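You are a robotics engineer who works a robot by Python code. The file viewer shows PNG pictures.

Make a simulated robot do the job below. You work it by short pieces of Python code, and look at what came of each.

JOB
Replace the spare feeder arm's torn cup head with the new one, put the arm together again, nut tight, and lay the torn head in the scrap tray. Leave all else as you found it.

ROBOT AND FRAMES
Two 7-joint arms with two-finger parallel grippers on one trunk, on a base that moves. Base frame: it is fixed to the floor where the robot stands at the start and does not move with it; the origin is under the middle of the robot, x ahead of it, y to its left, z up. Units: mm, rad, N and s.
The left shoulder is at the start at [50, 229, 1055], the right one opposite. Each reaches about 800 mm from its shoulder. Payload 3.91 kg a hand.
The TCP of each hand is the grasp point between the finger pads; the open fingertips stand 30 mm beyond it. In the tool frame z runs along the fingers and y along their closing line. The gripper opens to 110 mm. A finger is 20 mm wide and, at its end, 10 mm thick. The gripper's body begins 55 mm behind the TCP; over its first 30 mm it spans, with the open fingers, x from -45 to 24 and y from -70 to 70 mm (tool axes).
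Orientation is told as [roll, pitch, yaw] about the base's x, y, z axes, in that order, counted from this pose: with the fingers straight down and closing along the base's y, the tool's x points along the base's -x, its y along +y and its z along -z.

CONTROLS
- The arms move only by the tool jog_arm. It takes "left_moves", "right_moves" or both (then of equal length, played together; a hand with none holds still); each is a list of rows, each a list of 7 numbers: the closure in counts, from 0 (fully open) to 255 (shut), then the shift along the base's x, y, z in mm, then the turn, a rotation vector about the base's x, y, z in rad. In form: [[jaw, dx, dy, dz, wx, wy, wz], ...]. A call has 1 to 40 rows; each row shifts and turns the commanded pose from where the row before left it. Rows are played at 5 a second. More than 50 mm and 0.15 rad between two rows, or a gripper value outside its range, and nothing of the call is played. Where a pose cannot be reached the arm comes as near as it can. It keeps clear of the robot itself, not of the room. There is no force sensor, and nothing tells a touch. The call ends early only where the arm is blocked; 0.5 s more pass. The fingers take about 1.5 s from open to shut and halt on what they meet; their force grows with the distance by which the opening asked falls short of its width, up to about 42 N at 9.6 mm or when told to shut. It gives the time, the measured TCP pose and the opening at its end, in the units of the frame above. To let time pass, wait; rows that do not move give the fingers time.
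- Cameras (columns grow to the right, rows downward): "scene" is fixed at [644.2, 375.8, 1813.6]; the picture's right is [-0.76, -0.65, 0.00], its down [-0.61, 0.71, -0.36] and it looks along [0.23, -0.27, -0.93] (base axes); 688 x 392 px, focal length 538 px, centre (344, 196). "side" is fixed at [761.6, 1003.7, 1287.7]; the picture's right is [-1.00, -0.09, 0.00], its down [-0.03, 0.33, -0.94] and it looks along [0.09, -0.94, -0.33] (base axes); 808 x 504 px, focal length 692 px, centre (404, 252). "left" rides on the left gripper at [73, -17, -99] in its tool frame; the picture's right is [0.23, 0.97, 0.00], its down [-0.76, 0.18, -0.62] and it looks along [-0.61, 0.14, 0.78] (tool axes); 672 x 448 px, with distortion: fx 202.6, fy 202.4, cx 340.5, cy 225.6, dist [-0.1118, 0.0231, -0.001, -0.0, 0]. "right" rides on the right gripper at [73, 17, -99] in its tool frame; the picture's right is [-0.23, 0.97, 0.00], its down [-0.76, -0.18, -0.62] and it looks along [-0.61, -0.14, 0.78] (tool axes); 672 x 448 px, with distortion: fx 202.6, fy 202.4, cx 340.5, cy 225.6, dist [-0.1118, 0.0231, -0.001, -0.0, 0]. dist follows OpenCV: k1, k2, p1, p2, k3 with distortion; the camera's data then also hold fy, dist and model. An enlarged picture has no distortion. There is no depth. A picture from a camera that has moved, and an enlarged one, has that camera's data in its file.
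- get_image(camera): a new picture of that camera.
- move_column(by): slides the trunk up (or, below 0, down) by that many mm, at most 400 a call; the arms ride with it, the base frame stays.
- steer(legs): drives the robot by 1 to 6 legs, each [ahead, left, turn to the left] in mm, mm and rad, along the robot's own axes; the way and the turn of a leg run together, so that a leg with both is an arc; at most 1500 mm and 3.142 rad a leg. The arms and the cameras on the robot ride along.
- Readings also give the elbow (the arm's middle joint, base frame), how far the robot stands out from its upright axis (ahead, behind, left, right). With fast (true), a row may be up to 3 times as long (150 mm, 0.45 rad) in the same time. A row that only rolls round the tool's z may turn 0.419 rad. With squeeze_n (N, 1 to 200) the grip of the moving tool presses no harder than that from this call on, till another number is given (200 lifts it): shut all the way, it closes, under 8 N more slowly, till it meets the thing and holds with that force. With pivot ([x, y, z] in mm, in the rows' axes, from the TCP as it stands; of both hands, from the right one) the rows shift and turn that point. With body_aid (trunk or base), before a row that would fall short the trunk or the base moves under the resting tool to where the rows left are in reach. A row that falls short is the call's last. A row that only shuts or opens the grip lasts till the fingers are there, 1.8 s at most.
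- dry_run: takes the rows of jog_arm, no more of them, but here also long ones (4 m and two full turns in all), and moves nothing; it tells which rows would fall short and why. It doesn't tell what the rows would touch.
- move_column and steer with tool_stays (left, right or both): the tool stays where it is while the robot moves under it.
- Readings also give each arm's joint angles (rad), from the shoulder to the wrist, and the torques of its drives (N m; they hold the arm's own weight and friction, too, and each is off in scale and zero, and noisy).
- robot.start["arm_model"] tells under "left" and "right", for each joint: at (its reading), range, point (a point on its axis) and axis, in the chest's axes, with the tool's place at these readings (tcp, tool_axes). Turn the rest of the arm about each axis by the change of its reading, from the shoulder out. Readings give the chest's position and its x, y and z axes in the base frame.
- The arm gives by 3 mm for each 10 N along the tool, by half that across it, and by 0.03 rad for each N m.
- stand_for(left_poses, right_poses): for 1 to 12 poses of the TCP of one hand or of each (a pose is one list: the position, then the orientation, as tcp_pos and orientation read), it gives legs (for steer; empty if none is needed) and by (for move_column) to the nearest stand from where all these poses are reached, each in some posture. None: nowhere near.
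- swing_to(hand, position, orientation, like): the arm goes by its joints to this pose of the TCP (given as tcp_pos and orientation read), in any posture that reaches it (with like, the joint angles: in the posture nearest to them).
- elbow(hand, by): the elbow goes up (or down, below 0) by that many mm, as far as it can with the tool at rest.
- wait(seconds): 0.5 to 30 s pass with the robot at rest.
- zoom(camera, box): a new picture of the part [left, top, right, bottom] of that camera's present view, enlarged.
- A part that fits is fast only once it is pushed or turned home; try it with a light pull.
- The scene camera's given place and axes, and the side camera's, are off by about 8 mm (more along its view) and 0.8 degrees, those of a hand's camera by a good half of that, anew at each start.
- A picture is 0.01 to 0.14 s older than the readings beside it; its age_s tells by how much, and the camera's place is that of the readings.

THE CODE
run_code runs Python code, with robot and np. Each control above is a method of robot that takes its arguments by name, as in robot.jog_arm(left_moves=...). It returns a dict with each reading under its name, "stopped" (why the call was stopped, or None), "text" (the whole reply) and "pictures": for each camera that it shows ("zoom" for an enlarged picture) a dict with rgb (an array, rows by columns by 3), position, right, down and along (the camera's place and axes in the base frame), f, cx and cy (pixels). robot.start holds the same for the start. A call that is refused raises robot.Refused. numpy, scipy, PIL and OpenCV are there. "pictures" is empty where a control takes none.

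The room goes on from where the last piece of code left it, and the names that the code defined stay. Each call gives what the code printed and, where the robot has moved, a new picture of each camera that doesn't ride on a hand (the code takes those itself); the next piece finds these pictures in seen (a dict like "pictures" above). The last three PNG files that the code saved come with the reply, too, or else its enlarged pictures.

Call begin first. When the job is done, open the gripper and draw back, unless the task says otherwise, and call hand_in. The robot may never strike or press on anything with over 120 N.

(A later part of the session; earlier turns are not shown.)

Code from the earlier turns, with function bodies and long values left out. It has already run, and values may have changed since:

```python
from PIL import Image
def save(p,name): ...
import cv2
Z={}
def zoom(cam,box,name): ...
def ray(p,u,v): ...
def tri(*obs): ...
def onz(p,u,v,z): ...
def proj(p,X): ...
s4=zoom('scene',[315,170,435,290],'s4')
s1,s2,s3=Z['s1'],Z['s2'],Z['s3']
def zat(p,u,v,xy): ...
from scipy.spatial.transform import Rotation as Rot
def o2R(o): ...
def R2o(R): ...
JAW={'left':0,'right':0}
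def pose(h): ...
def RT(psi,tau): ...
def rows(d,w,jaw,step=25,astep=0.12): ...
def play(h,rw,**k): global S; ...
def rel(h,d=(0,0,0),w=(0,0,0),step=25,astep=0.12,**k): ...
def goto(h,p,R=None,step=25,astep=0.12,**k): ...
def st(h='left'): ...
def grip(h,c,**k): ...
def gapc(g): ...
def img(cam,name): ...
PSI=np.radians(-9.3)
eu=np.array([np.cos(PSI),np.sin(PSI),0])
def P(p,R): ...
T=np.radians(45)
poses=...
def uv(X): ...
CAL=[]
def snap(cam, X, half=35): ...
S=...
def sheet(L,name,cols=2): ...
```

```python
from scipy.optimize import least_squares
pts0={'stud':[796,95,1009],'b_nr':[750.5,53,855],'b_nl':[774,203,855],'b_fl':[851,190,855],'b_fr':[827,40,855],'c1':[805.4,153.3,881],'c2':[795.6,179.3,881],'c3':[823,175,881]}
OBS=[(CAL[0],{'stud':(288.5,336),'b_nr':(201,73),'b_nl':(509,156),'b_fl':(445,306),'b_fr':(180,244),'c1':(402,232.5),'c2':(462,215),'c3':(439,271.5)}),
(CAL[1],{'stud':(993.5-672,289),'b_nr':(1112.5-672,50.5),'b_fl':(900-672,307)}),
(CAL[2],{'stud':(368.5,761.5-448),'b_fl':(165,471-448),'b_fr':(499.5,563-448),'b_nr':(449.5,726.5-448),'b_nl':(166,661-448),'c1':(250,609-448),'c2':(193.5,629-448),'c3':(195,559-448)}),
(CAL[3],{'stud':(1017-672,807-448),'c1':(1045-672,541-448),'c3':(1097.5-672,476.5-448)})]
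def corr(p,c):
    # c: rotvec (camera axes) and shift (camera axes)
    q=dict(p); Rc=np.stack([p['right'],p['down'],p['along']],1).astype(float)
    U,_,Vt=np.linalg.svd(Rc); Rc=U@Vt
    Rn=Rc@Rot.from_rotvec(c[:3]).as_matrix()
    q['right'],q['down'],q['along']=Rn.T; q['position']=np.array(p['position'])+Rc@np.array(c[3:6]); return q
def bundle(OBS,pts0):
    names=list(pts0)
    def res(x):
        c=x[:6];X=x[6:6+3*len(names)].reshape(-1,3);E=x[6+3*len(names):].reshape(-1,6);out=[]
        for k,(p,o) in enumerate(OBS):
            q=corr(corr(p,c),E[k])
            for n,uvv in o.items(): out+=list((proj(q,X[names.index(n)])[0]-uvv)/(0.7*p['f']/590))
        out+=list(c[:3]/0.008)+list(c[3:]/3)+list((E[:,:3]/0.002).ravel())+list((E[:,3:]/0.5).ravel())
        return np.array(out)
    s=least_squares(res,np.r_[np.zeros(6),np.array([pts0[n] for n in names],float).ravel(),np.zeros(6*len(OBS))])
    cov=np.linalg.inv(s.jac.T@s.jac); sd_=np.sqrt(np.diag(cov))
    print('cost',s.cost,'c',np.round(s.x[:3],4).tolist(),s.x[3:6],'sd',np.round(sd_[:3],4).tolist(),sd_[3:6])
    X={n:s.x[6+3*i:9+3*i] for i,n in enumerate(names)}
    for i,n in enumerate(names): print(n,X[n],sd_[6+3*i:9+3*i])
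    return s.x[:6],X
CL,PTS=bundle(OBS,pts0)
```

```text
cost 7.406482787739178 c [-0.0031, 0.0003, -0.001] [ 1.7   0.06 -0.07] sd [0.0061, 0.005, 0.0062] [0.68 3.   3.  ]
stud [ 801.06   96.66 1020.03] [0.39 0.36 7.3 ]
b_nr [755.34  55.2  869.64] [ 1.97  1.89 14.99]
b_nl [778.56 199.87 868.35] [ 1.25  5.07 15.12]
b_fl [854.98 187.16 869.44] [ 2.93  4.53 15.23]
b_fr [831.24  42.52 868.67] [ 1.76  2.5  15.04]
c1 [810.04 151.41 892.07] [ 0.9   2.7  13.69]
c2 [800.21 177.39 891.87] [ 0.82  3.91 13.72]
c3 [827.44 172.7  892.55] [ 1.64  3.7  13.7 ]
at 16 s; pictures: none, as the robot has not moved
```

```python
STUD=PTS['stud'].copy()
rel('left',w=[0,0,-np.pi/2],astep=0.3)
goto('left',STUD-60*eu+[0,0,55],RT(PSI,T)); S=robot.wait(seconds=0.5); st()
C2=[snap('left',[800,110,950],80)]
zoom('side',[380,60,660,330],'b')
goto('left',STUD-90*eu+[0,0,0],RT(PSI,T)); S=robot.wait(seconds=0.5); st()
C2.append(snap('left',[800,110,950],90))
goto('left',STUD-90*eu+[0,0,60],RT(PSI,T))
goto('left',STUD+20*eu+[0,0,70],RT(PSI,T)); S=robot.wait(seconds=0.5); st()
C2.append(snap('left',[800,110,950],80))
sheet(C2,'a')
```

```text
t 20.2 left [ 742.8  107.  1076.1] [0.007, 0.772, 2.989] gap 60.3 q [ 1.87  1.07 -1.61  2.51 -2.08  1.49  1.48] tq [ 9.28 -2.16  5.42 -2.23 -0.65 -0.07 -0.07]
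t 21.0 left [ 742.8  106.7 1073.9] [0.009, 0.772, 2.99] gap 60.3 q [ 1.86  1.07 -1.61  2.51 -2.08  1.49  1.48] tq [ 9.16 -1.51  5.47 -1.69 -0.69 -0.09 -0.08]
t 23.2 left [ 820.3   91.6 1091.1] [-0.003, 0.78, 2.975] gap 60.3 q [ 1.85  0.96 -1.62  2.22 -2.08  1.39  1.31] tq [10.82 -1.24  6.42 -1.32 -0.67 -0.23  0.  ]
at 23 s; pictures: scene, side, b.png, a.png
```

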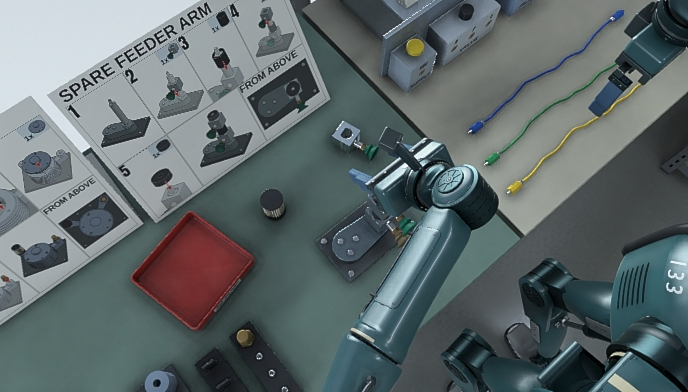

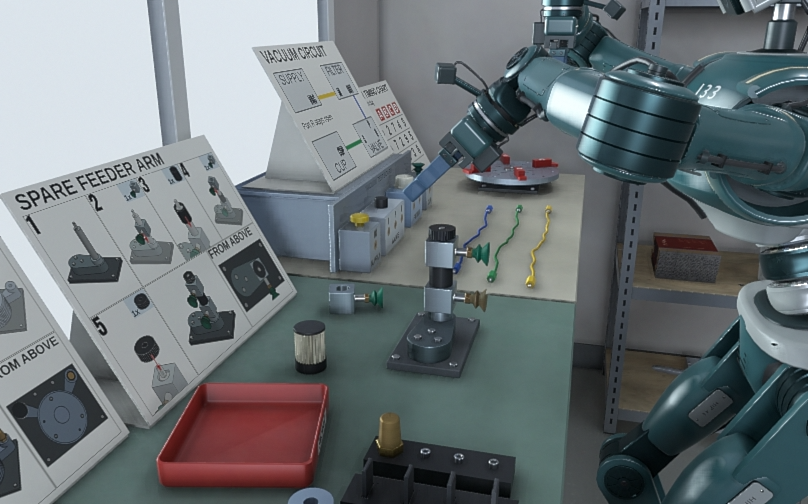

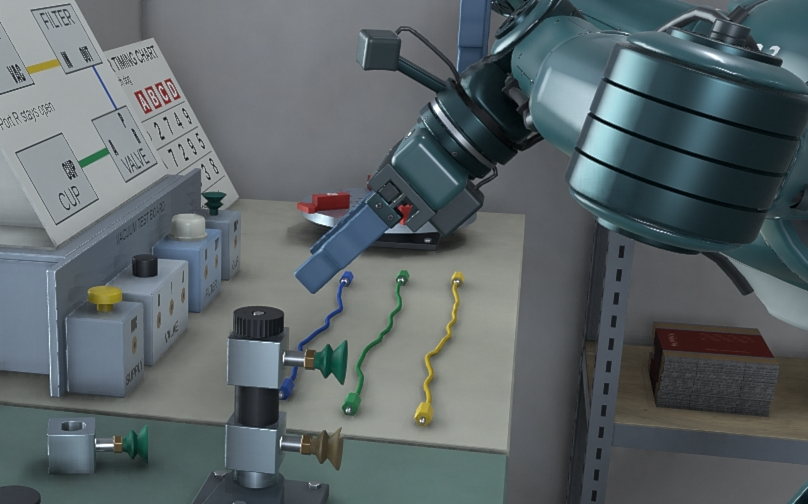

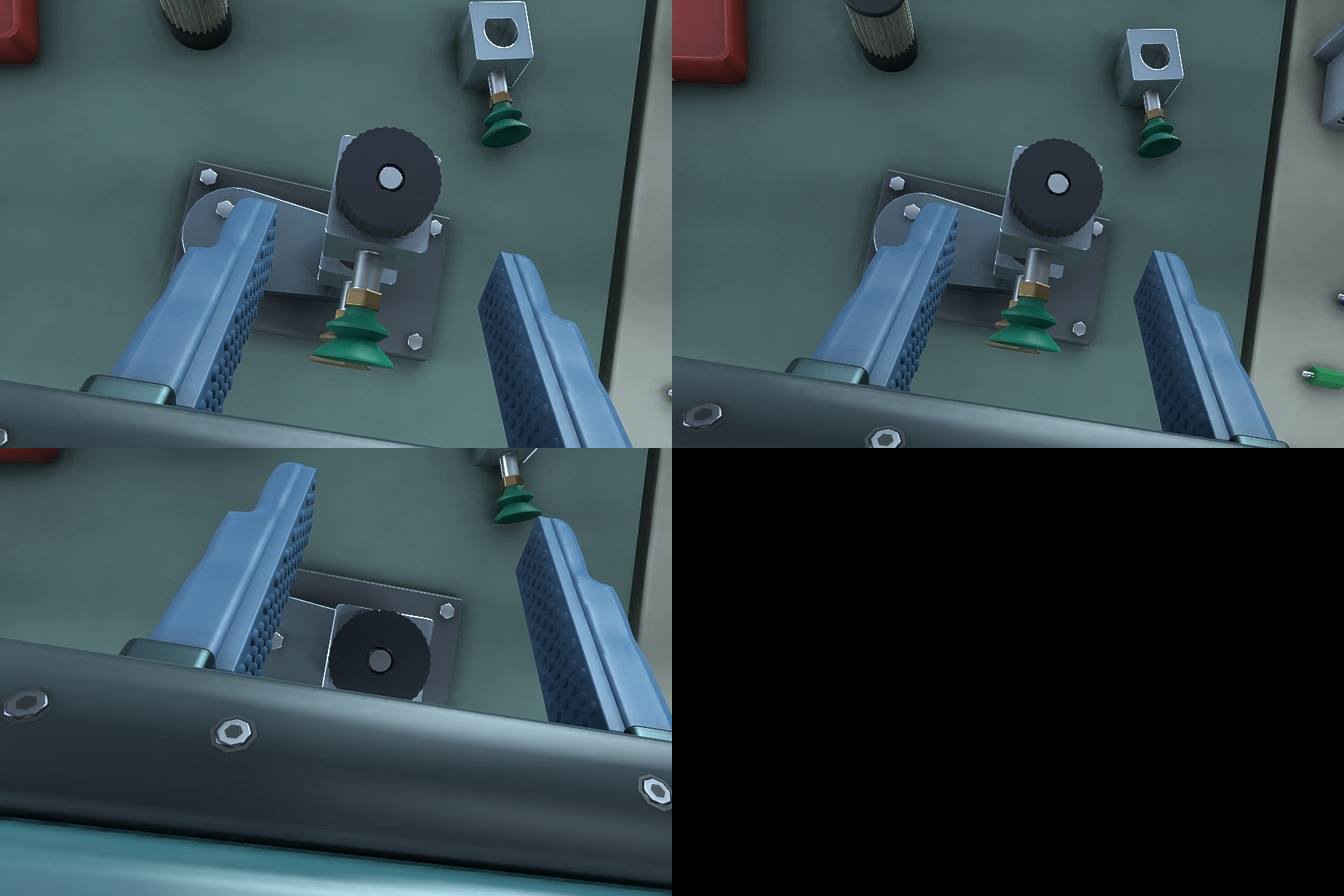

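```python
OBS+=[(C2[0],{'stud':(390.5,177.5),'b_fl':(208.5,176.5),'b_nr':(415,342),'b_fr':(435,228),'c3':(225.5,209)}),
(C2[1],{'stud':(1058-672,183.5),'b_fl':(897-672,183.5),'b_nr':(1079-672,329),'c3':(911.5-672,211)}),
(C2[2],{'stud':(380,661-448),'b_fr':(447,611-448)})]
CL,PTS=bundle(OBS,pts0)
def fitcam(obs):
    def res(c):
        out=[]
        for p,X,uvv in obs: out+=list((proj(corr(p,c),X)[0]-uvv)/1.0)
        return np.r_[out,c[:3]/0.014,c[3:5]/8,c[5]/12]
    s=least_squares(res,np.zeros(6)); print(s.cost,np.round(s.x,4).tolist(),np.round(s.fun,1)); return s.x
CSC=fitcam([(s4,PTS['stud'],(377,76)),(s4,PTS['b_fl'],(176,231)),(s4,PTS['b_nl'],(266,337)),(s4,PTS['c3'],(231,232)),(s4,PTS['c2'],(264,270)),(s4,PTS['c1'],(281,224))])
CSD=fitcam([(s3,PTS['stud'],(411,37)),(s3,PTS['b_fl'],(274,419)),(s3,PTS['b_nl'],(444,440)),(s3,PTS['b_nr'],(498,309)),(s3,PTS['c3'],(338,359)),(s3,PTS['c2'],(398,367)),(s3,PTS['c1'],(379,341))])
```

```text
cost 11.6192637579665 c [0.0001, -0.0005, 0.0001] [ 2.05  1.23 -1.73] sd [0.0015, 0.0017, 0.0027] [0.34 0.5  1.53]
stud [ 801.21   96.92 1020.36] [0.32 0.28 0.81]
b_nr [754.64  54.97 865.92] [0.56 0.59 2.32]
b_nl [778.61 201.9  865.17] [0.58 1.21 2.48]
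b_fl [856.2  188.82 866.08] [0.85 1.03 2.34]
b_fr [831.85  41.88 865.45] [0.62 0.69 2.39]
c1 [810.47 152.49 889.63] [0.49 0.68 2.07]
c2 [800.54 178.91 889.39] [0.52 0.95 2.14]
c3 [828.2  174.04 890.35] [0.61 0.85 2.03]
1.6518821541581317 [0.0022, 0.0034, -0.0066, -5.8614, -2.7986, -4.2136] [-0.4 -0.   0.4  0.1 -0.1  0.9  0.2 -0.8 -0.3  0.4  0.3 -0.5  0.2  0.2
 -0.5 -0.7 -0.3 -0.4]
5.721478509131304 [0.0151, 0.0016, -0.0034, -9.3291, 3.8526, -17.3482] [-0.7  0.5 -0.8 -0.8  0.3  1.4  0.7 -0.7 -0.1 -1.   0.2  0.2  0.5  0.3
  1.1  0.1 -0.2 -1.2  0.5 -1.4]
at 23 s; pictures: none, as the robot has not moved
```

```python
STUD=PTS['stud'].copy(); PSI=np.radians(-9.35)
eu=np.array([np.cos(PSI),np.sin(PSI),0]);ev=np.array([-np.sin(PSI),np.cos(PSI),0])
c1,c2,c3,c4=corr(s1,CSC),corr(s2,CSD),corr(s3,CSD),corr(s4,CSC)
for a,b in [((198,169),(185,236)),((308,234),(400,233)),((379,135),(400,156)),((268,72),(192,160)),((307,284),(400,406)),((200,222),(192,410))]:
    print('new',tri((c1,*a),(c2,*b)))
print('upper head corners',tri((c4,320,88),(c3,361,80)),tri((c4,371,141),(c3,444,85)),tri((c4,430,92),(c3,458,61)))
cn=(STUD-20*eu+20*ev)[:2]
for v in (85,157,224,292): print(v,zat(c3,441,v,cn))
for v in (48,76): print(v,zat(c3,410,v,(STUD+18*ev)[:2]))
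q=corr(CAL[0],CL); print('nut dia',np.linalg.norm(onz(q,224,330,1020)-onz(q,353,330,1020)),'stud',np.linalg.norm(onz(q,274,336,1020)-onz(q,303,336,1020)))
print('new head by hand cam',[onz(corr(C2[0],CL),u,v,884) for u,v in [(469,2),(526,1),(533,58),(472,59)]])
goto('left',STUD+[0,0,60],RT(PSI,0)); st()
```

```text
new (array([979.13,  23.76, 886.48]), [0.13, 0.13])
new (array([939.81,  18.78, 886.88]), [0.45, 0.45])
new (array([945.6 , -19.81, 887.29]), [0.03, 0.03])
new (array([985.  , -14.36, 886.86]), [0.43, 0.43])
new (array([940.39,  18.02, 851.29]), [0.22, 0.22])
new (array([979.05,  23.53, 851.08]), [0.01, 0.01])
upper head corners (array([ 822.24,  114.51, 1004.1 ]), [0.78, 0.78]) (array([ 784.51,  119.71, 1004.75]), [0.06, 0.06]) (array([ 778.79,   80.61, 1004.64]), [0.04, 0.04])
85 [ 785.82  119.93 1004.77]
157 [784.92 119.91 969.66]
224 [784.06 119.9  936.25]
292 [783.17 119.88 901.59]
48 [ 800.62  114.56 1020.46]
76 [ 800.33  114.56 1006.96]
nut dia 37.631271683393294 stud 8.518666946958499
new head by hand cam [array([981.1 ,  23.39, 884.  ]), array([987.26, -16.97, 884.  ]), array([946.89, -21.43, 884.  ]), array([941.25,  21.47, 884.  ])]
t 24.9 left [ 802.5   97.5 1080.1] [-0.001, -0.004, 2.977] gap 60.3 q [ 1.84  0.77 -1.58  1.73 -1.35  1.72  0.97] tq [13.64 -1.51  6.35 -1.45 -0.04  0.06 -0.06]
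at 25 s; pictures: scene, side
```

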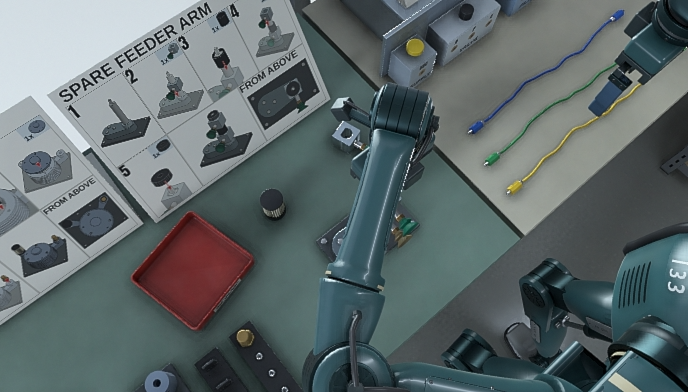

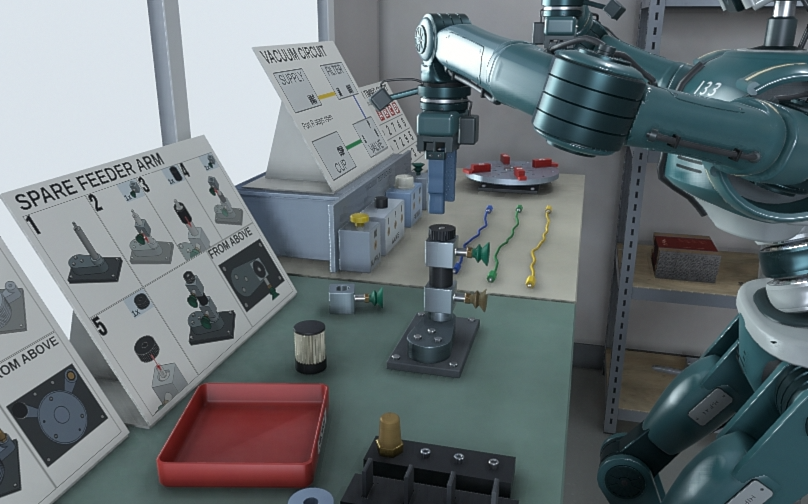

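```python
def play(h,rw,**k):
    global S
    for i in range(0,len(rw),40):
        r=robot.jog_arm(**{h+'_moves':rw[i:i+40]},**k); S=r
        head=r['text'].split('time:')[0].strip()
        extra=[l for l in r['text'].split('\n') if any(w in l.lower() for w in('short','block','stopp','limit','reach'))]
        if head or extra: print('NOTE',head,extra)
        if r['stopped']: print('STOPPED',r['stopped']); raise RuntimeError('stopped')
    return r
def wait(s=0.5):
    global S
    S=robot.wait(seconds=s)
def settle(h,p,R,n=3,tol=0.4,atol=0.003):
    for i in range(n):
        p0,Rc=pose(h); w=Rot.from_matrix(R@Rc.T).as_rotvec()
        if np.linalg.norm(p-p0)<tol and np.linalg.norm(w)<atol: break
        goto(h,p,R); wait()
    p0,Rc=pose(h); print('  err',np.round(uv(p0-p),2),np.round(Rot.from_matrix(Rc@R.T).as_rotvec(),4).tolist())
JAW['left']=gapc(54)
rel('left',w=[0,0,-(np.pi+0.5)],astep=0.3); st()
RN=RT(PSI+np.pi-0.5,0)
settle('left',STUD+[0,0,40],RN)
goto('left',[STUD[0],STUD[1],1038.5],RN,step=8); wait()
settle('left',np.array([STUD[0],STUD[1],1038.]),RN); st()
zoom('side',[400,190,500,280],'a'); save(snap('left',STUD,50),'b.png')
```

```text
t 27.9 left [ 802.2   97.9 1079.1] [-0.006, 0.0, -0.666] gap 53.2 q [ 1.71  0.76 -1.39  1.73 -1.42  1.83 -2.65] tq [13.27 -1.2   6.83 -0.71 -0.03  0.07  0.03]
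  err [ 0.78 -0.51 -0.66] [0.0024, -0.0018, 0.0012]
  err [ 0.61 -1.95  1.5 ] [-0.0017, 0.0026, -0.0008]
t 35.8 left [ 801.5   94.9 1039.5] [-0.003, 0.001, -0.664] gap 53.2 q [ 1.64  0.78 -1.42  1.77 -1.48  1.76 -2.64] tq [13.56 -0.37  6.58 -0.36  0.02  0.06 -0.07]
at 36 s; pictures: scene, side, a.png, b.png
```

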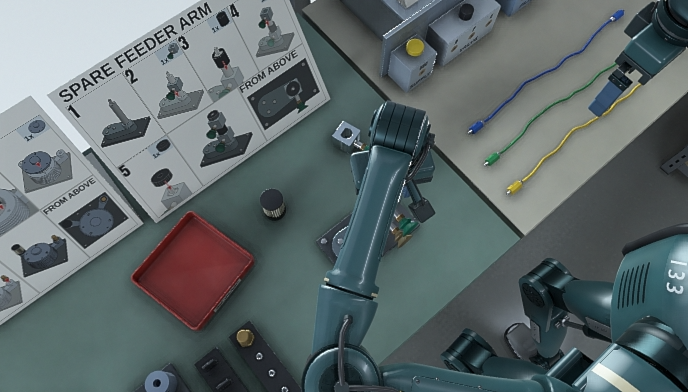

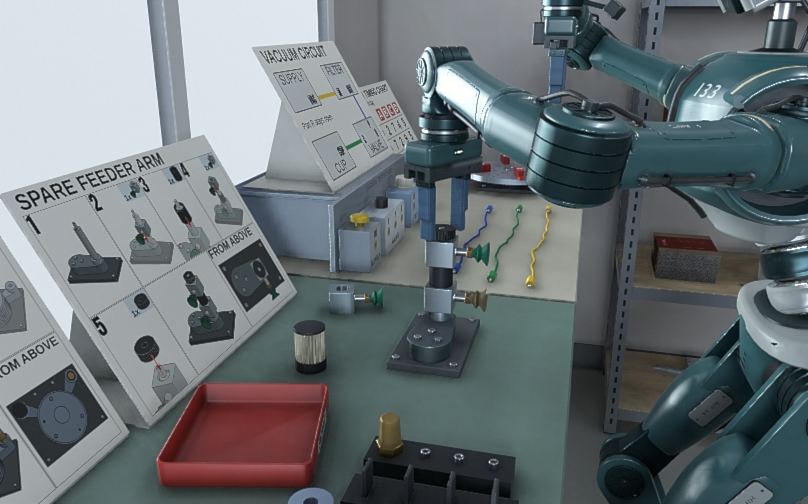

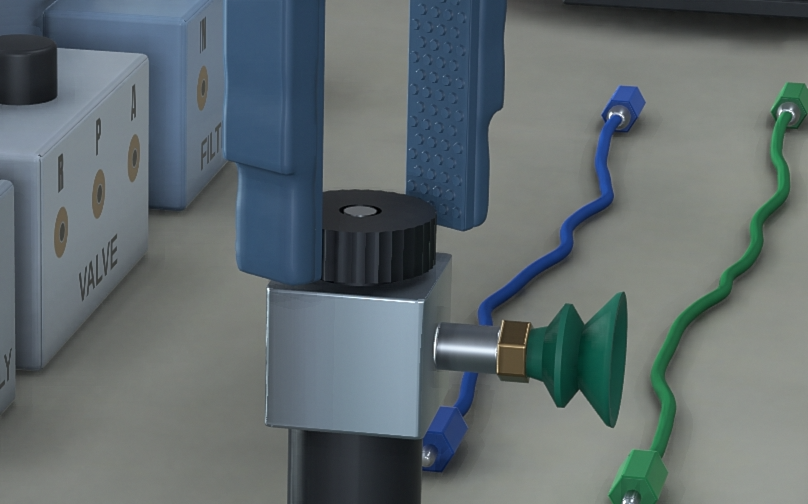

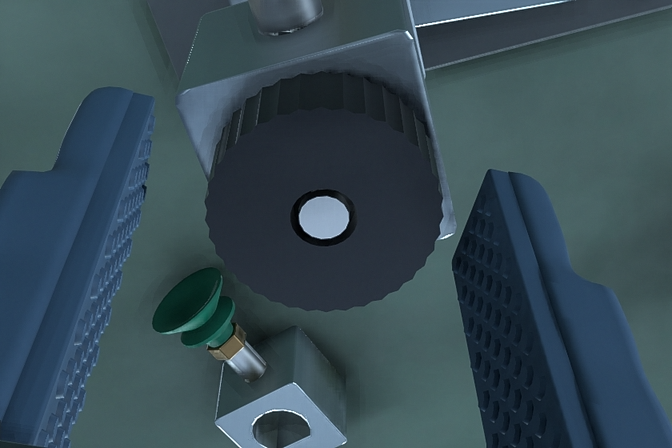

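```python
tgt=np.array([STUD[0],STUD[1],1038.])
def show(tag):
    p0,Rc=pose('left'); q=corr(snap('left',STUD,38),CL); 
    print(tag,np.round(uv(p0-tgt),2),np.round(Rot.from_matrix(Rc@RN.T).as_rotvec(),4).tolist(),np.array(S['chest position']),np.array(S['left_elbow']),'stud px',np.round(studpos(q)-STUD,2))
def studpx(q,X):
    g=cv2.cvtColor(np.asarray(q['rgb']),cv2.COLOR_RGB2GRAY).astype(float)
    u,v=proj(q,X)[0]; d=np.linalg.norm(X-q['position']); r=q['f']*4.2/d
    m=(g>110).astype(np.uint8); m=cv2.morphologyEx(m,cv2.MORPH_OPEN,np.ones((5,5),np.uint8))
    n,lab,stt,cen=cv2.connectedComponentsWithStats(m)
    c=[(np.hypot(*(cen[i]-[u,v])),i) for i in range(1,n) if 0.4<stt[i,4]/(np.pi*r*r)<1.8]
    return cen[min(c)[1]] if c else np.array([np.nan,np.nan])
def studpos(q):
    u,v=studpx(q,STUD); return onz(q,u,v,STUD[2])
show('now')
for i in range(2):
    rel('left'); show('zero')
wait(2); show('wait')
rel('left',1*ev); show('+1v')
rel('left',1*ev); show('+1v')
rel('left',[0,0,-1]); show('-1z')
wait(2); show('wait')
```

```text
now [ 0.61 -1.95  1.5 ] [-0.0017, 0.0026, -0.0008] [ 317.3  -21.2 1153.8] [ 668.5  359.9 1172.6] stud px [-1.29  0.09  0.  ]
zero [ 0.61 -1.95  1.5 ] [-0.0011, 0.0034, -0.0008] [ 317.3  -21.2 1153.8] [ 668.5  359.9 1172.6] stud px [-1.34  0.08  0.  ]
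zero [ 0.6  -1.85  1.4 ] [-0.0011, 0.0034, -0.0008] [ 317.3  -21.2 1153.8] [ 668.5  359.9 1172.6] stud px [-1.34  0.16  0.  ]
wait [ 0.61 -1.95  1.4 ] [-0.0011, 0.0034, -0.0008] [ 317.3  -21.2 1153.8] [ 668.5  359.9 1172.6] stud px [-1.33  0.08  0.  ]
+1v [-1.28 -1.55  2.2 ] [-0.0017, 0.0026, -0.0008] [ 317.3  -21.2 1153.8] [ 665.4  361.  1171.5] stud px [-1.26  1.53  0.  ]
+1v [-1.38 -1.57  2.2 ] [-0.0011, 0.0034, -0.0008] [ 317.3  -21.2 1153.8] [ 665.4  361.  1171.5] stud px [-1.17  1.47  0.  ]
-1z [-0.74 -1.77 -0.1 ] [-0.0027, 0.0047, -0.0008] [ 317.3  -21.2 1153.8] [ 665.4  361.  1171.5] stud px [-1.16  0.42  0.  ]
wait [-0.75 -1.67  0.  ] [-0.0011, 0.0034, -0.0008] [ 317.3  -21.2 1153.8] [ 665.4  361.  1171.5] stud px [-1.17  0.42  0.  ]
at 42 s; pictures: scene, side, 115_zoom.png, 118_zoom.png, 121_zoom.png
```

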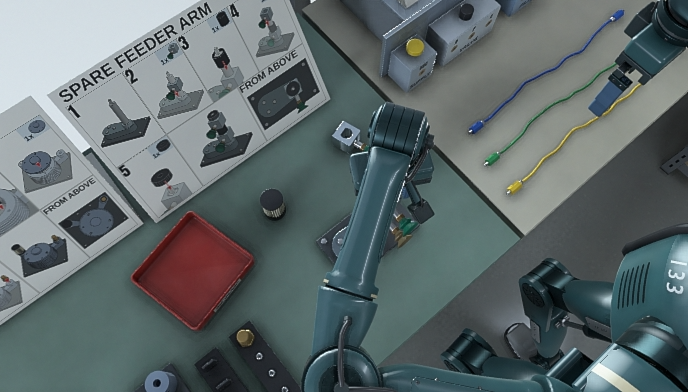

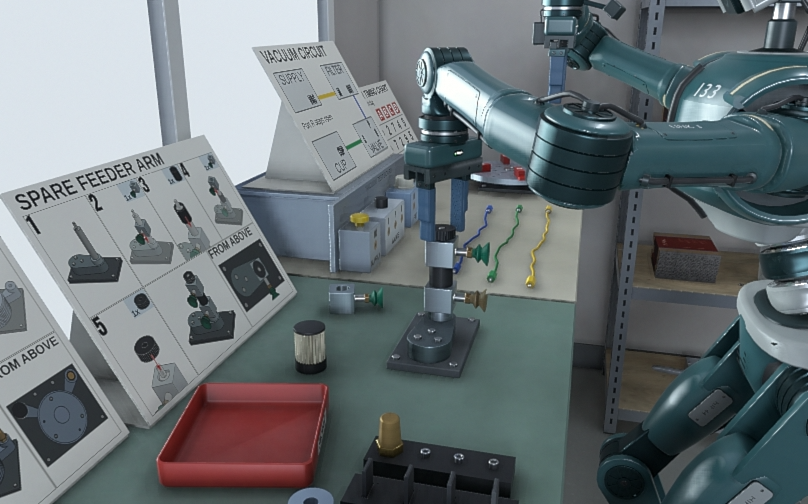

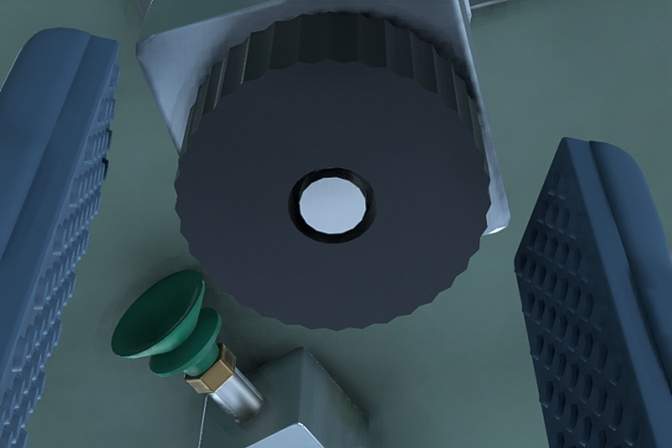

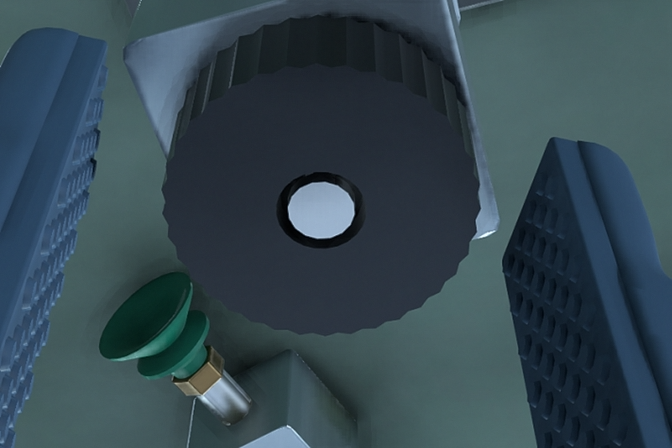

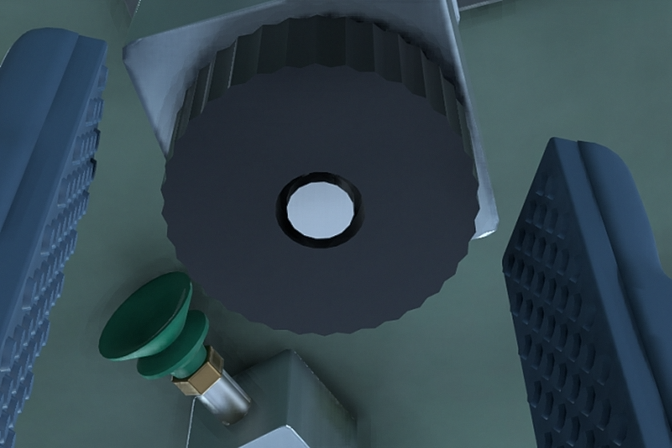

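```python
# fixed camera in the tool frame, averaged from the given picture data
acc=[]
for p in CAL+C2:
    t,R=p['tcp']; acc.append(np.r_[R.T@(np.array(p['position'])-t),R.T@np.array(p['right']),R.T@np.array(p['down']),R.T@np.array(p['along'])])
acc=np.array(acc); print(acc.mean(0),acc.std(0)); m=acc.mean(0)
TC=corr({'position':m[:3],'right':m[3:6],'down':m[6:9],'along':m[9:12]},CL)
def tcam(q,t=np.zeros(3),R=np.eye(3)):
    o=dict(q); o['position']=t+R@TC['position']
    for k in('right','down','along'): o[k]=R@TC[k]
    return o
CMD={'left':[tgt+(-1*eu-1.7*ev),RN.copy()]}
def go(p=None,R=None,h='left',step=25,astep=0.12,**k):
    p0,Rc=CMD[h]; p=p0 if p is None else np.array(p,float); R=Rc if R is None else R
    r=rel(h,p-p0,Rot.from_matrix(R@Rc.T).as_rotvec(),step,astep,**k); CMD[h]=[p.copy(),R.copy()]
    pm,Rm=pose(h); print('  meas-cmd',np.round(uv(pm-p),1),np.round(Rot.from_matrix(Rm@R.T).as_rotvec(),3).tolist(),'gap',S[h+'_finger_gap'])
def by(d,h='left',**k): go(CMD[h][0]+np.array(d,float),h=h,**k)
def studoff():
    q=tcam(snap('left',STUD,38),*CMD['left']); return studpos(q)-np.r_[CMD['left'][0][:2],STUD[2]]
print(uv(studoff()))
for d in (1*ev,1*ev,1*eu,-1*eu,-1*ev):
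    by(d); print(uv(d),uv(studoff()))
```

```text
[ 73.28 -17.36 -99.22   0.23   0.97   0.    -0.76   0.18  -0.62  -0.61
   0.14   0.78] [0.7  0.93 0.99 0.   0.   0.   0.   0.   0.   0.   0.   0.  ]
[ 0.24 -0.06  0.  ]
  meas-cmd [1.5 1.7 0.9] [-0.003, 0.005, -0.001] gap 53.2
[0. 1. 0.] [-0.48 -0.68  0.  ]
  meas-cmd [0.5 1.  0.1] [-0.002, 0.003, -0.001] gap 53.2
[0. 1. 0.] [ 0.25 -1.54  0.  ]
  meas-cmd [1.7 0.9 0.2] [-0.003, 0.005, -0.001] gap 53.2
[1. 0. 0.] [-2.06 -1.75  0.  ]
  meas-cmd [2.6 2.2 0.7] [-0.002, 0.003, -0.001] gap 53.2
[-1. -0. -0.] [-1.38 -2.42  0.  ]
  meas-cmd [0.6 2.6 0.8] [-0.001, 0.003, -0.001] gap 53.2
[-0. -1. -0.] [-0.68 -1.79  0.  ]
at 44 s; pictures: scene, side, 133_zoom.png, 136_zoom.png, 139_zoom.png
```

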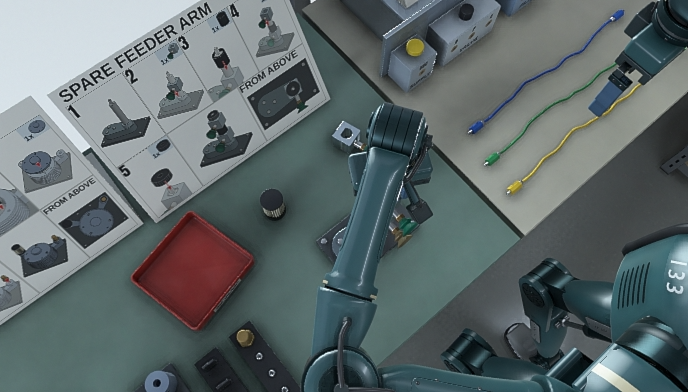

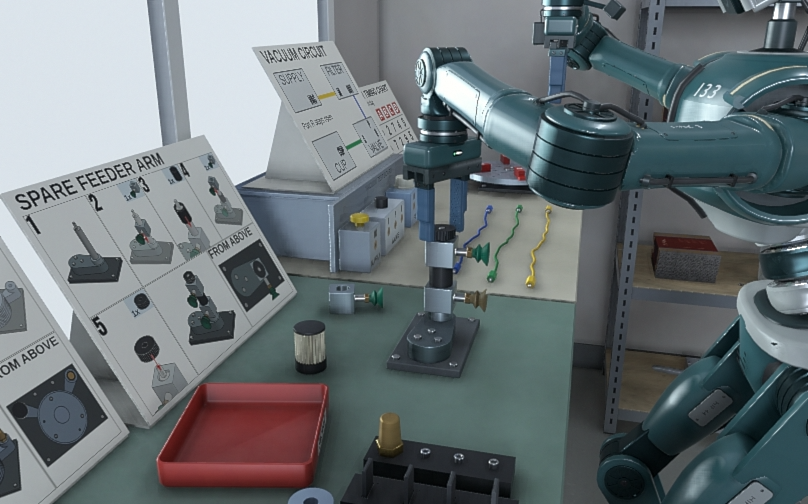

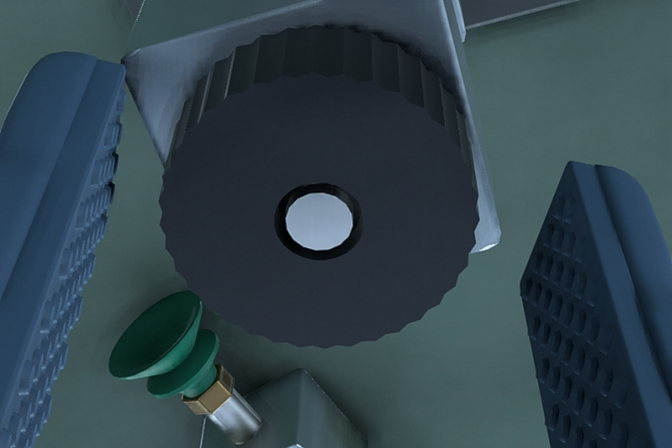

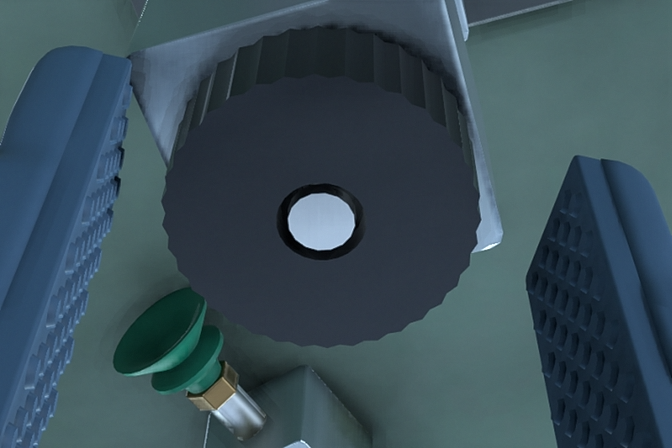

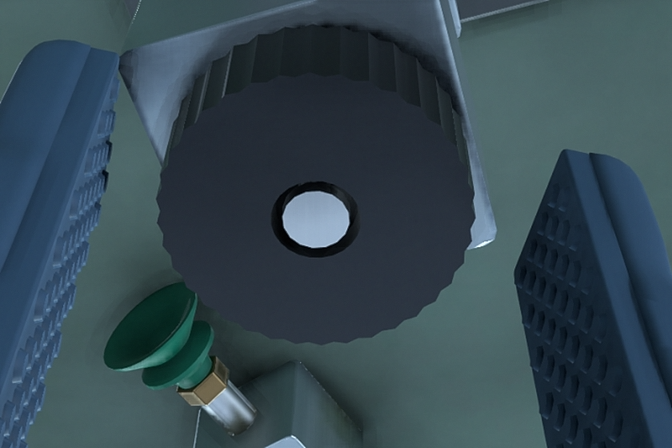

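```python
by(-0.5*eu-1.2*ev); print(uv(studoff()))
grip('left',255); st()
def spin(a,dz=0,astep=0.2,h='left'):
    p,R=CMD[h]; rel(h,[0,0,dz],[0,0,a],astep=astep); CMD[h]=[p+[0,0,dz],Rot.from_rotvec([0,0,a]).as_matrix()@R]
    pm,Rm=pose(h); print('  spin',round(a,2),'meas-cmd',np.round(uv(pm-CMD[h][0]),1),np.round(Rot.from_matrix(Rm@CMD[h][1].T).as_rotvec(),3).tolist(),'gap',S[h+'_finger_gap'],'q7',S[h+'_joint angles'][6],'tq7',S[h+'_joint torques'][6])
A=[snap('left',STUD,45)]
for i in range(3):
    spin(0.15,astep=0.08)
A.append(snap('left',STUD,45))
spin(1.1,0.3,astep=0.12); A.append(snap('left',STUD,45))
sheet(A,'a'); zoom('side',[370,190,520,385],'b')
```

```text
meas-cmd [ 1.7  2.6 -1.1] [-0.001, 0.003, -0.001] gap 53.2
[-0.08 -0.37  0.  ]
t 45.6 left [ 801.3   97.9 1036.8] [-0.004, -0.006, -0.658] gap 37.1 q [ 1.63  0.78 -1.41  1.77 -1.49  1.75 -2.64] tq [14.37 -1.13  7.32 -0.71 -0.02  0.03 -0.11]
  spin 0.15 meas-cmd [ 1.2  2.8 -1.1] [-0.003, -0.006, -0.018] gap 37.0 q7 -2.506 tq7 0.53
  spin 0.15 meas-cmd [0.3 3.  0.3] [-0.005, -0.004, -0.009] gap 37.1 q7 -2.347 tq7 0.3
  spin 0.15 meas-cmd [0.  2.7 0.5] [-0.004, -0.007, -0.007] gap 36.3 q7 -2.196 tq7 0.4
  spin 1.1 meas-cmd [-0.3  0.7 -0.2] [0.001, -0.005, -0.002] gap 36.3 q7 -1.086 tq7 0.02
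at 50 s; pictures: scene, side, a.png, b.png
```

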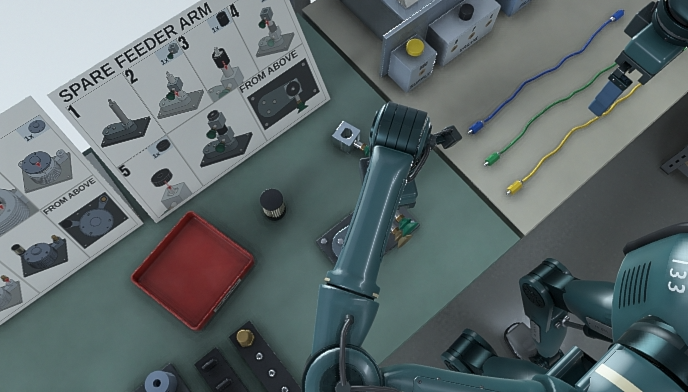

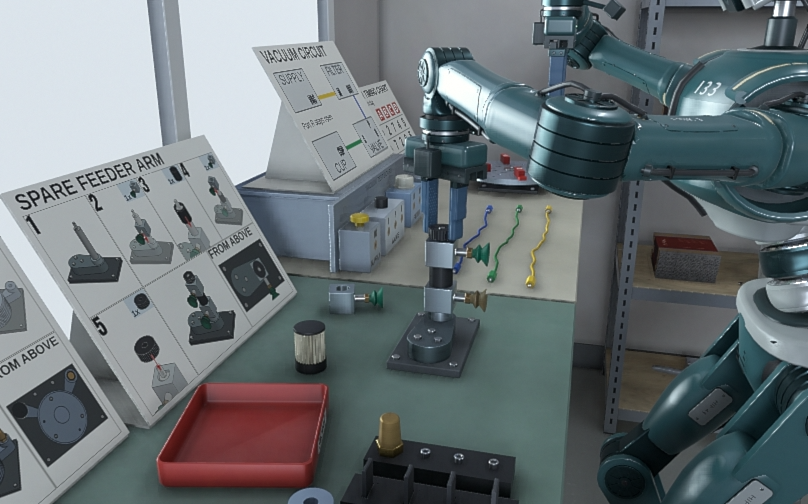

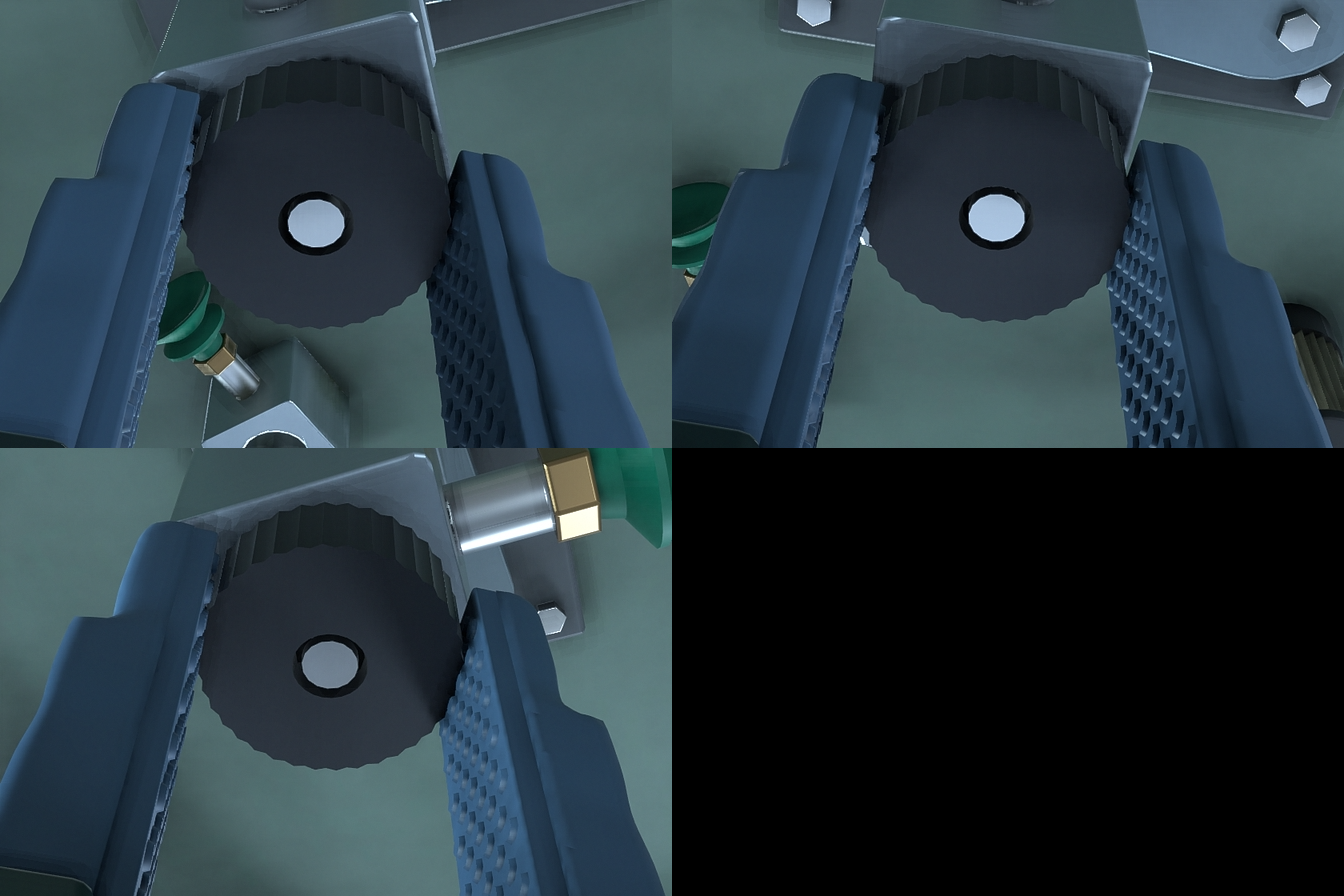

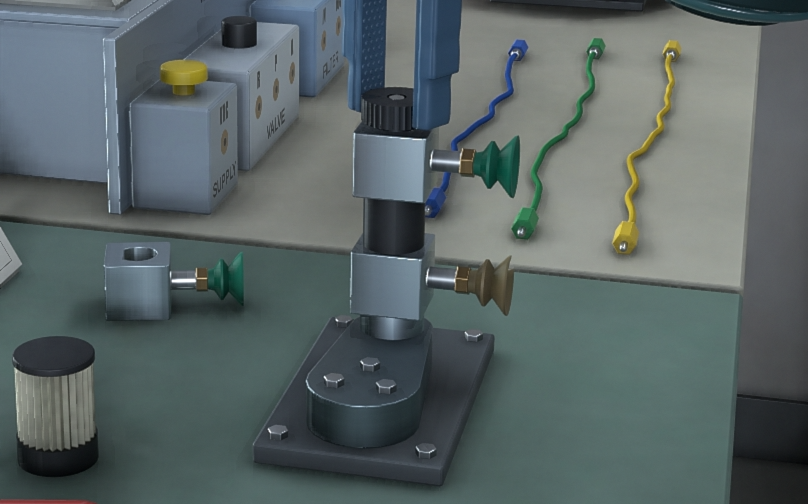

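```python
TURN=1.55
spin(1.9,0.6); spin(1.9,0.6); TURN+=3.8
a=snap('left',STUD,45); save(a,'a.png')
zoom('side',[405,205,485,265],'b')
```

```text
spin 1.9 meas-cmd [2.6 0.5 0.9] [0.002, -0.001, 0.003] gap 36.3 q7 0.805 tq7 0.01
  spin 1.9 meas-cmd [2.1 3.4 0.2] [-0.001, 0.0, 0.003] gap 36.3 q7 2.697 tq7 0.01
at 55 s; pictures: scene, side, a.png, b.png
```

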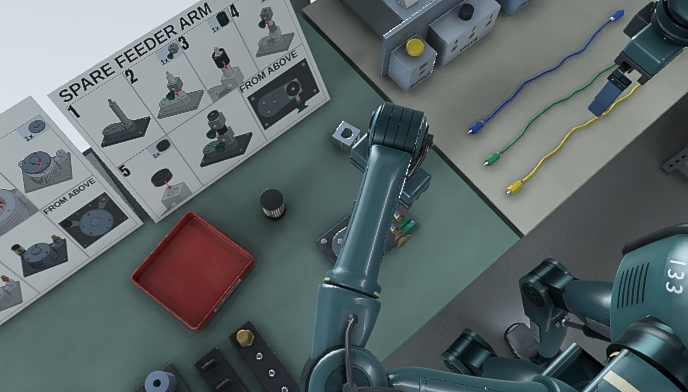

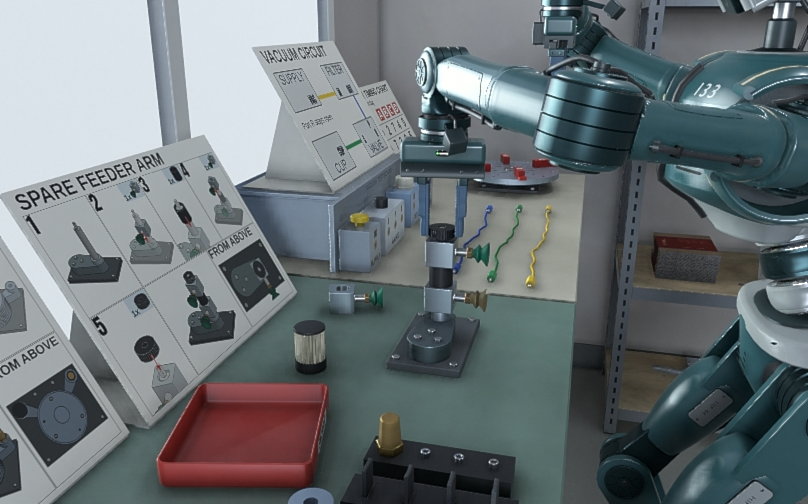

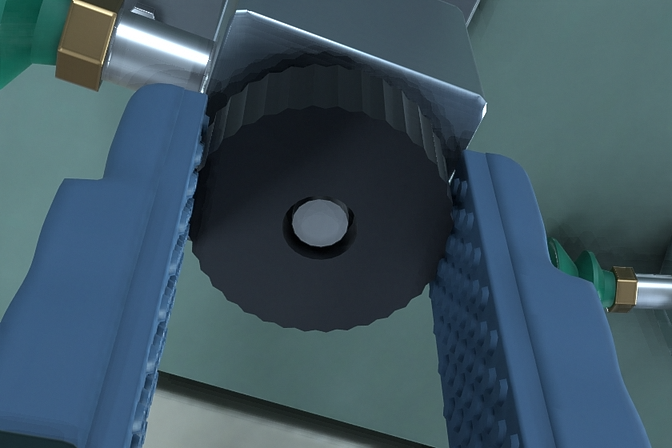

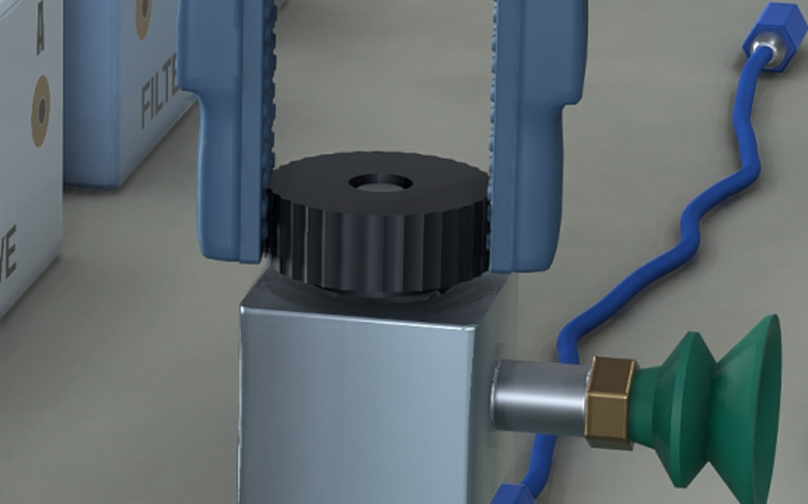

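```python
cb=corr(Z['b'],CSD); print(zat(cb,381,182,STUD[:2]), zat(c3,411,38,STUD[:2]), proj(cb,STUD))
by([0,0,2.0]); zoom('side',[405,205,485,265],'b'); st()
by([0,0,-1.5])
```

```text
[ 801.02   96.92 1021.78] [ 800.86   96.91 1020.12] [[379.64 190.22]]
  meas-cmd [ 2.1  3.4 -1.8] [-0.001, 0.0, 0.005] gap 36.3
t 55.3 left [ 802.    98.3 1039.7] [0.0, -0.001, -1.591] gap 36.3 q [ 1.8   0.79 -1.63  1.77 -1.4   1.64  2.7 ] tq [17.38 -2.49  9.87 -0.62  0.74  0.14  0.02]
  meas-cmd [ 2.1  3.4 -0.3] [-0.001, 0.0, 0.005] gap 36.3
at 56 s; pictures: scene, side, b.png
```

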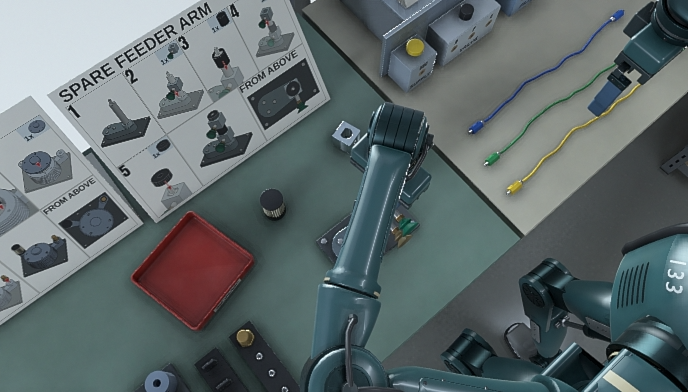

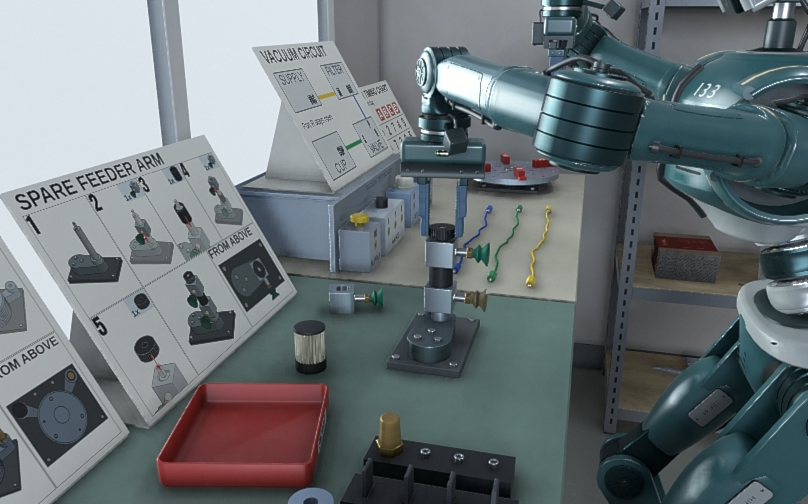

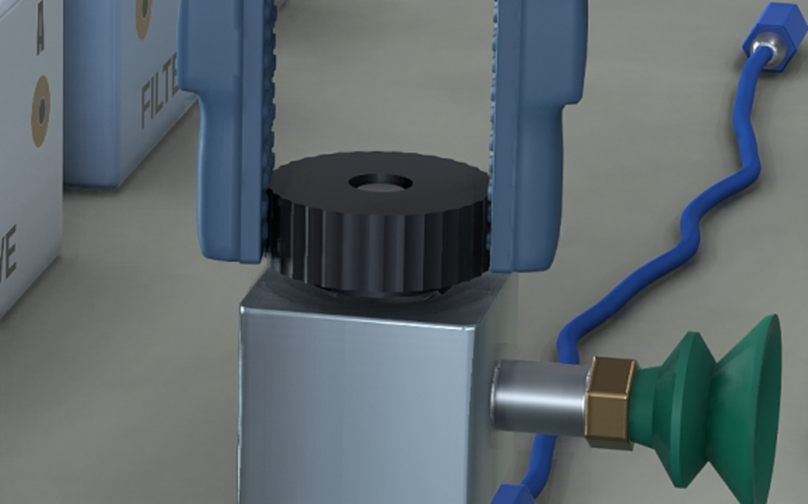

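```python
def gray(p): return cv2.cvtColor(np.asarray(p['rgb']),cv2.COLOR_RGB2GRAY).astype(np.float32)
def shift(a,b,box,m=40):
    x0,y0,x1,y1=box; t=gray(a)[y0:y1,x0:x1]; s=gray(b)[max(0,y0-m):y1+m,x0-m:x1+m]
    r=cv2.matchTemplate(s,t,cv2.TM_CCOEFF_NORMED); _,mx,_,l=cv2.minMaxLoc(r)
    return l[0]-m,l[1]-(y0-max(0,y0-m)),round(mx,2)
def sz(box=[405,195,485,255]): return robot.zoom(camera='side',box=box)['pictures']['zoom']
def nutbox(q,z):
    u,v=proj(corr(q,CSD),[STUD[0],STUD[1],z])[0]; return [int(u-90),int(v-45),int(u+90),int(v+60)]
NZ=1022.0; L=[]
def stroke():
    global TURN,NZ
    grip('left',gapc(52)); spin(-5.35,-0.5,astep=0.35); grip('left',255)
    spin(5.35,1.7,astep=0.25); TURN+=5.35; NZ+=1.7
    a=sz(); by([0,0,2.5]); b=sz(); s=shift(a,b,nutbox(a,NZ)); print('turns',TURN/2/np.pi,'shift',s,S['left_joint torques']); L.append(b)
    if s[1]<-6: return True
    by([0,0,-2.0]); return False
for i in range(2):
    free=stroke()
    if free: break
print(free); sheet(L,'a')
```

```text
spin -5.35 meas-cmd [0.4 1.8 0.6] [-0.005, 0.004, -0.006] gap 52.1 q7 -2.644 tq7 -0.07
  spin 5.35 meas-cmd [ 0.9  3.4 -0.3] [0.001, 0.001, 0.005] gap 36.7 q7 2.698 tq7 0.09
  meas-cmd [ 0.9  3.4 -2.8] [0.003, 0.001, 0.005] gap 36.7
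turns 1.70295789108328 shift (0, 0, 1.0) [17.05, -1.56, 9.76, -0.86, 0.57, 0.08, 0.03]
  meas-cmd [ 0.9  3.4 -0.8] [0.003, -0.001, 0.005] gap 36.7
  spin -5.35 meas-cmd [0.8 3.  2.1] [-0.011, 0.0, -0.01] gap 52.9 q7 -2.649 tq7 -0.03
  spin 5.35 meas-cmd [1.7 2.  2. ] [-0.001, 0.004, -0.003] gap 37.3 q7 2.691 tq7 0.08
  meas-cmd [ 1.8  2.  -0.5] [-0.001, 0.004, -0.001] gap 37.3
turns 2.55443683662492 shift (0, 0, 1.0) [17.37, -2.09, 9.7, -1.66, 0.26, 0.15, -0.1]
  meas-cmd [1.7 2.  1.5] [-0.001, 0.004, -0.003] gap 37.3
False
at 78 s; pictures: scene, side, a.png
```

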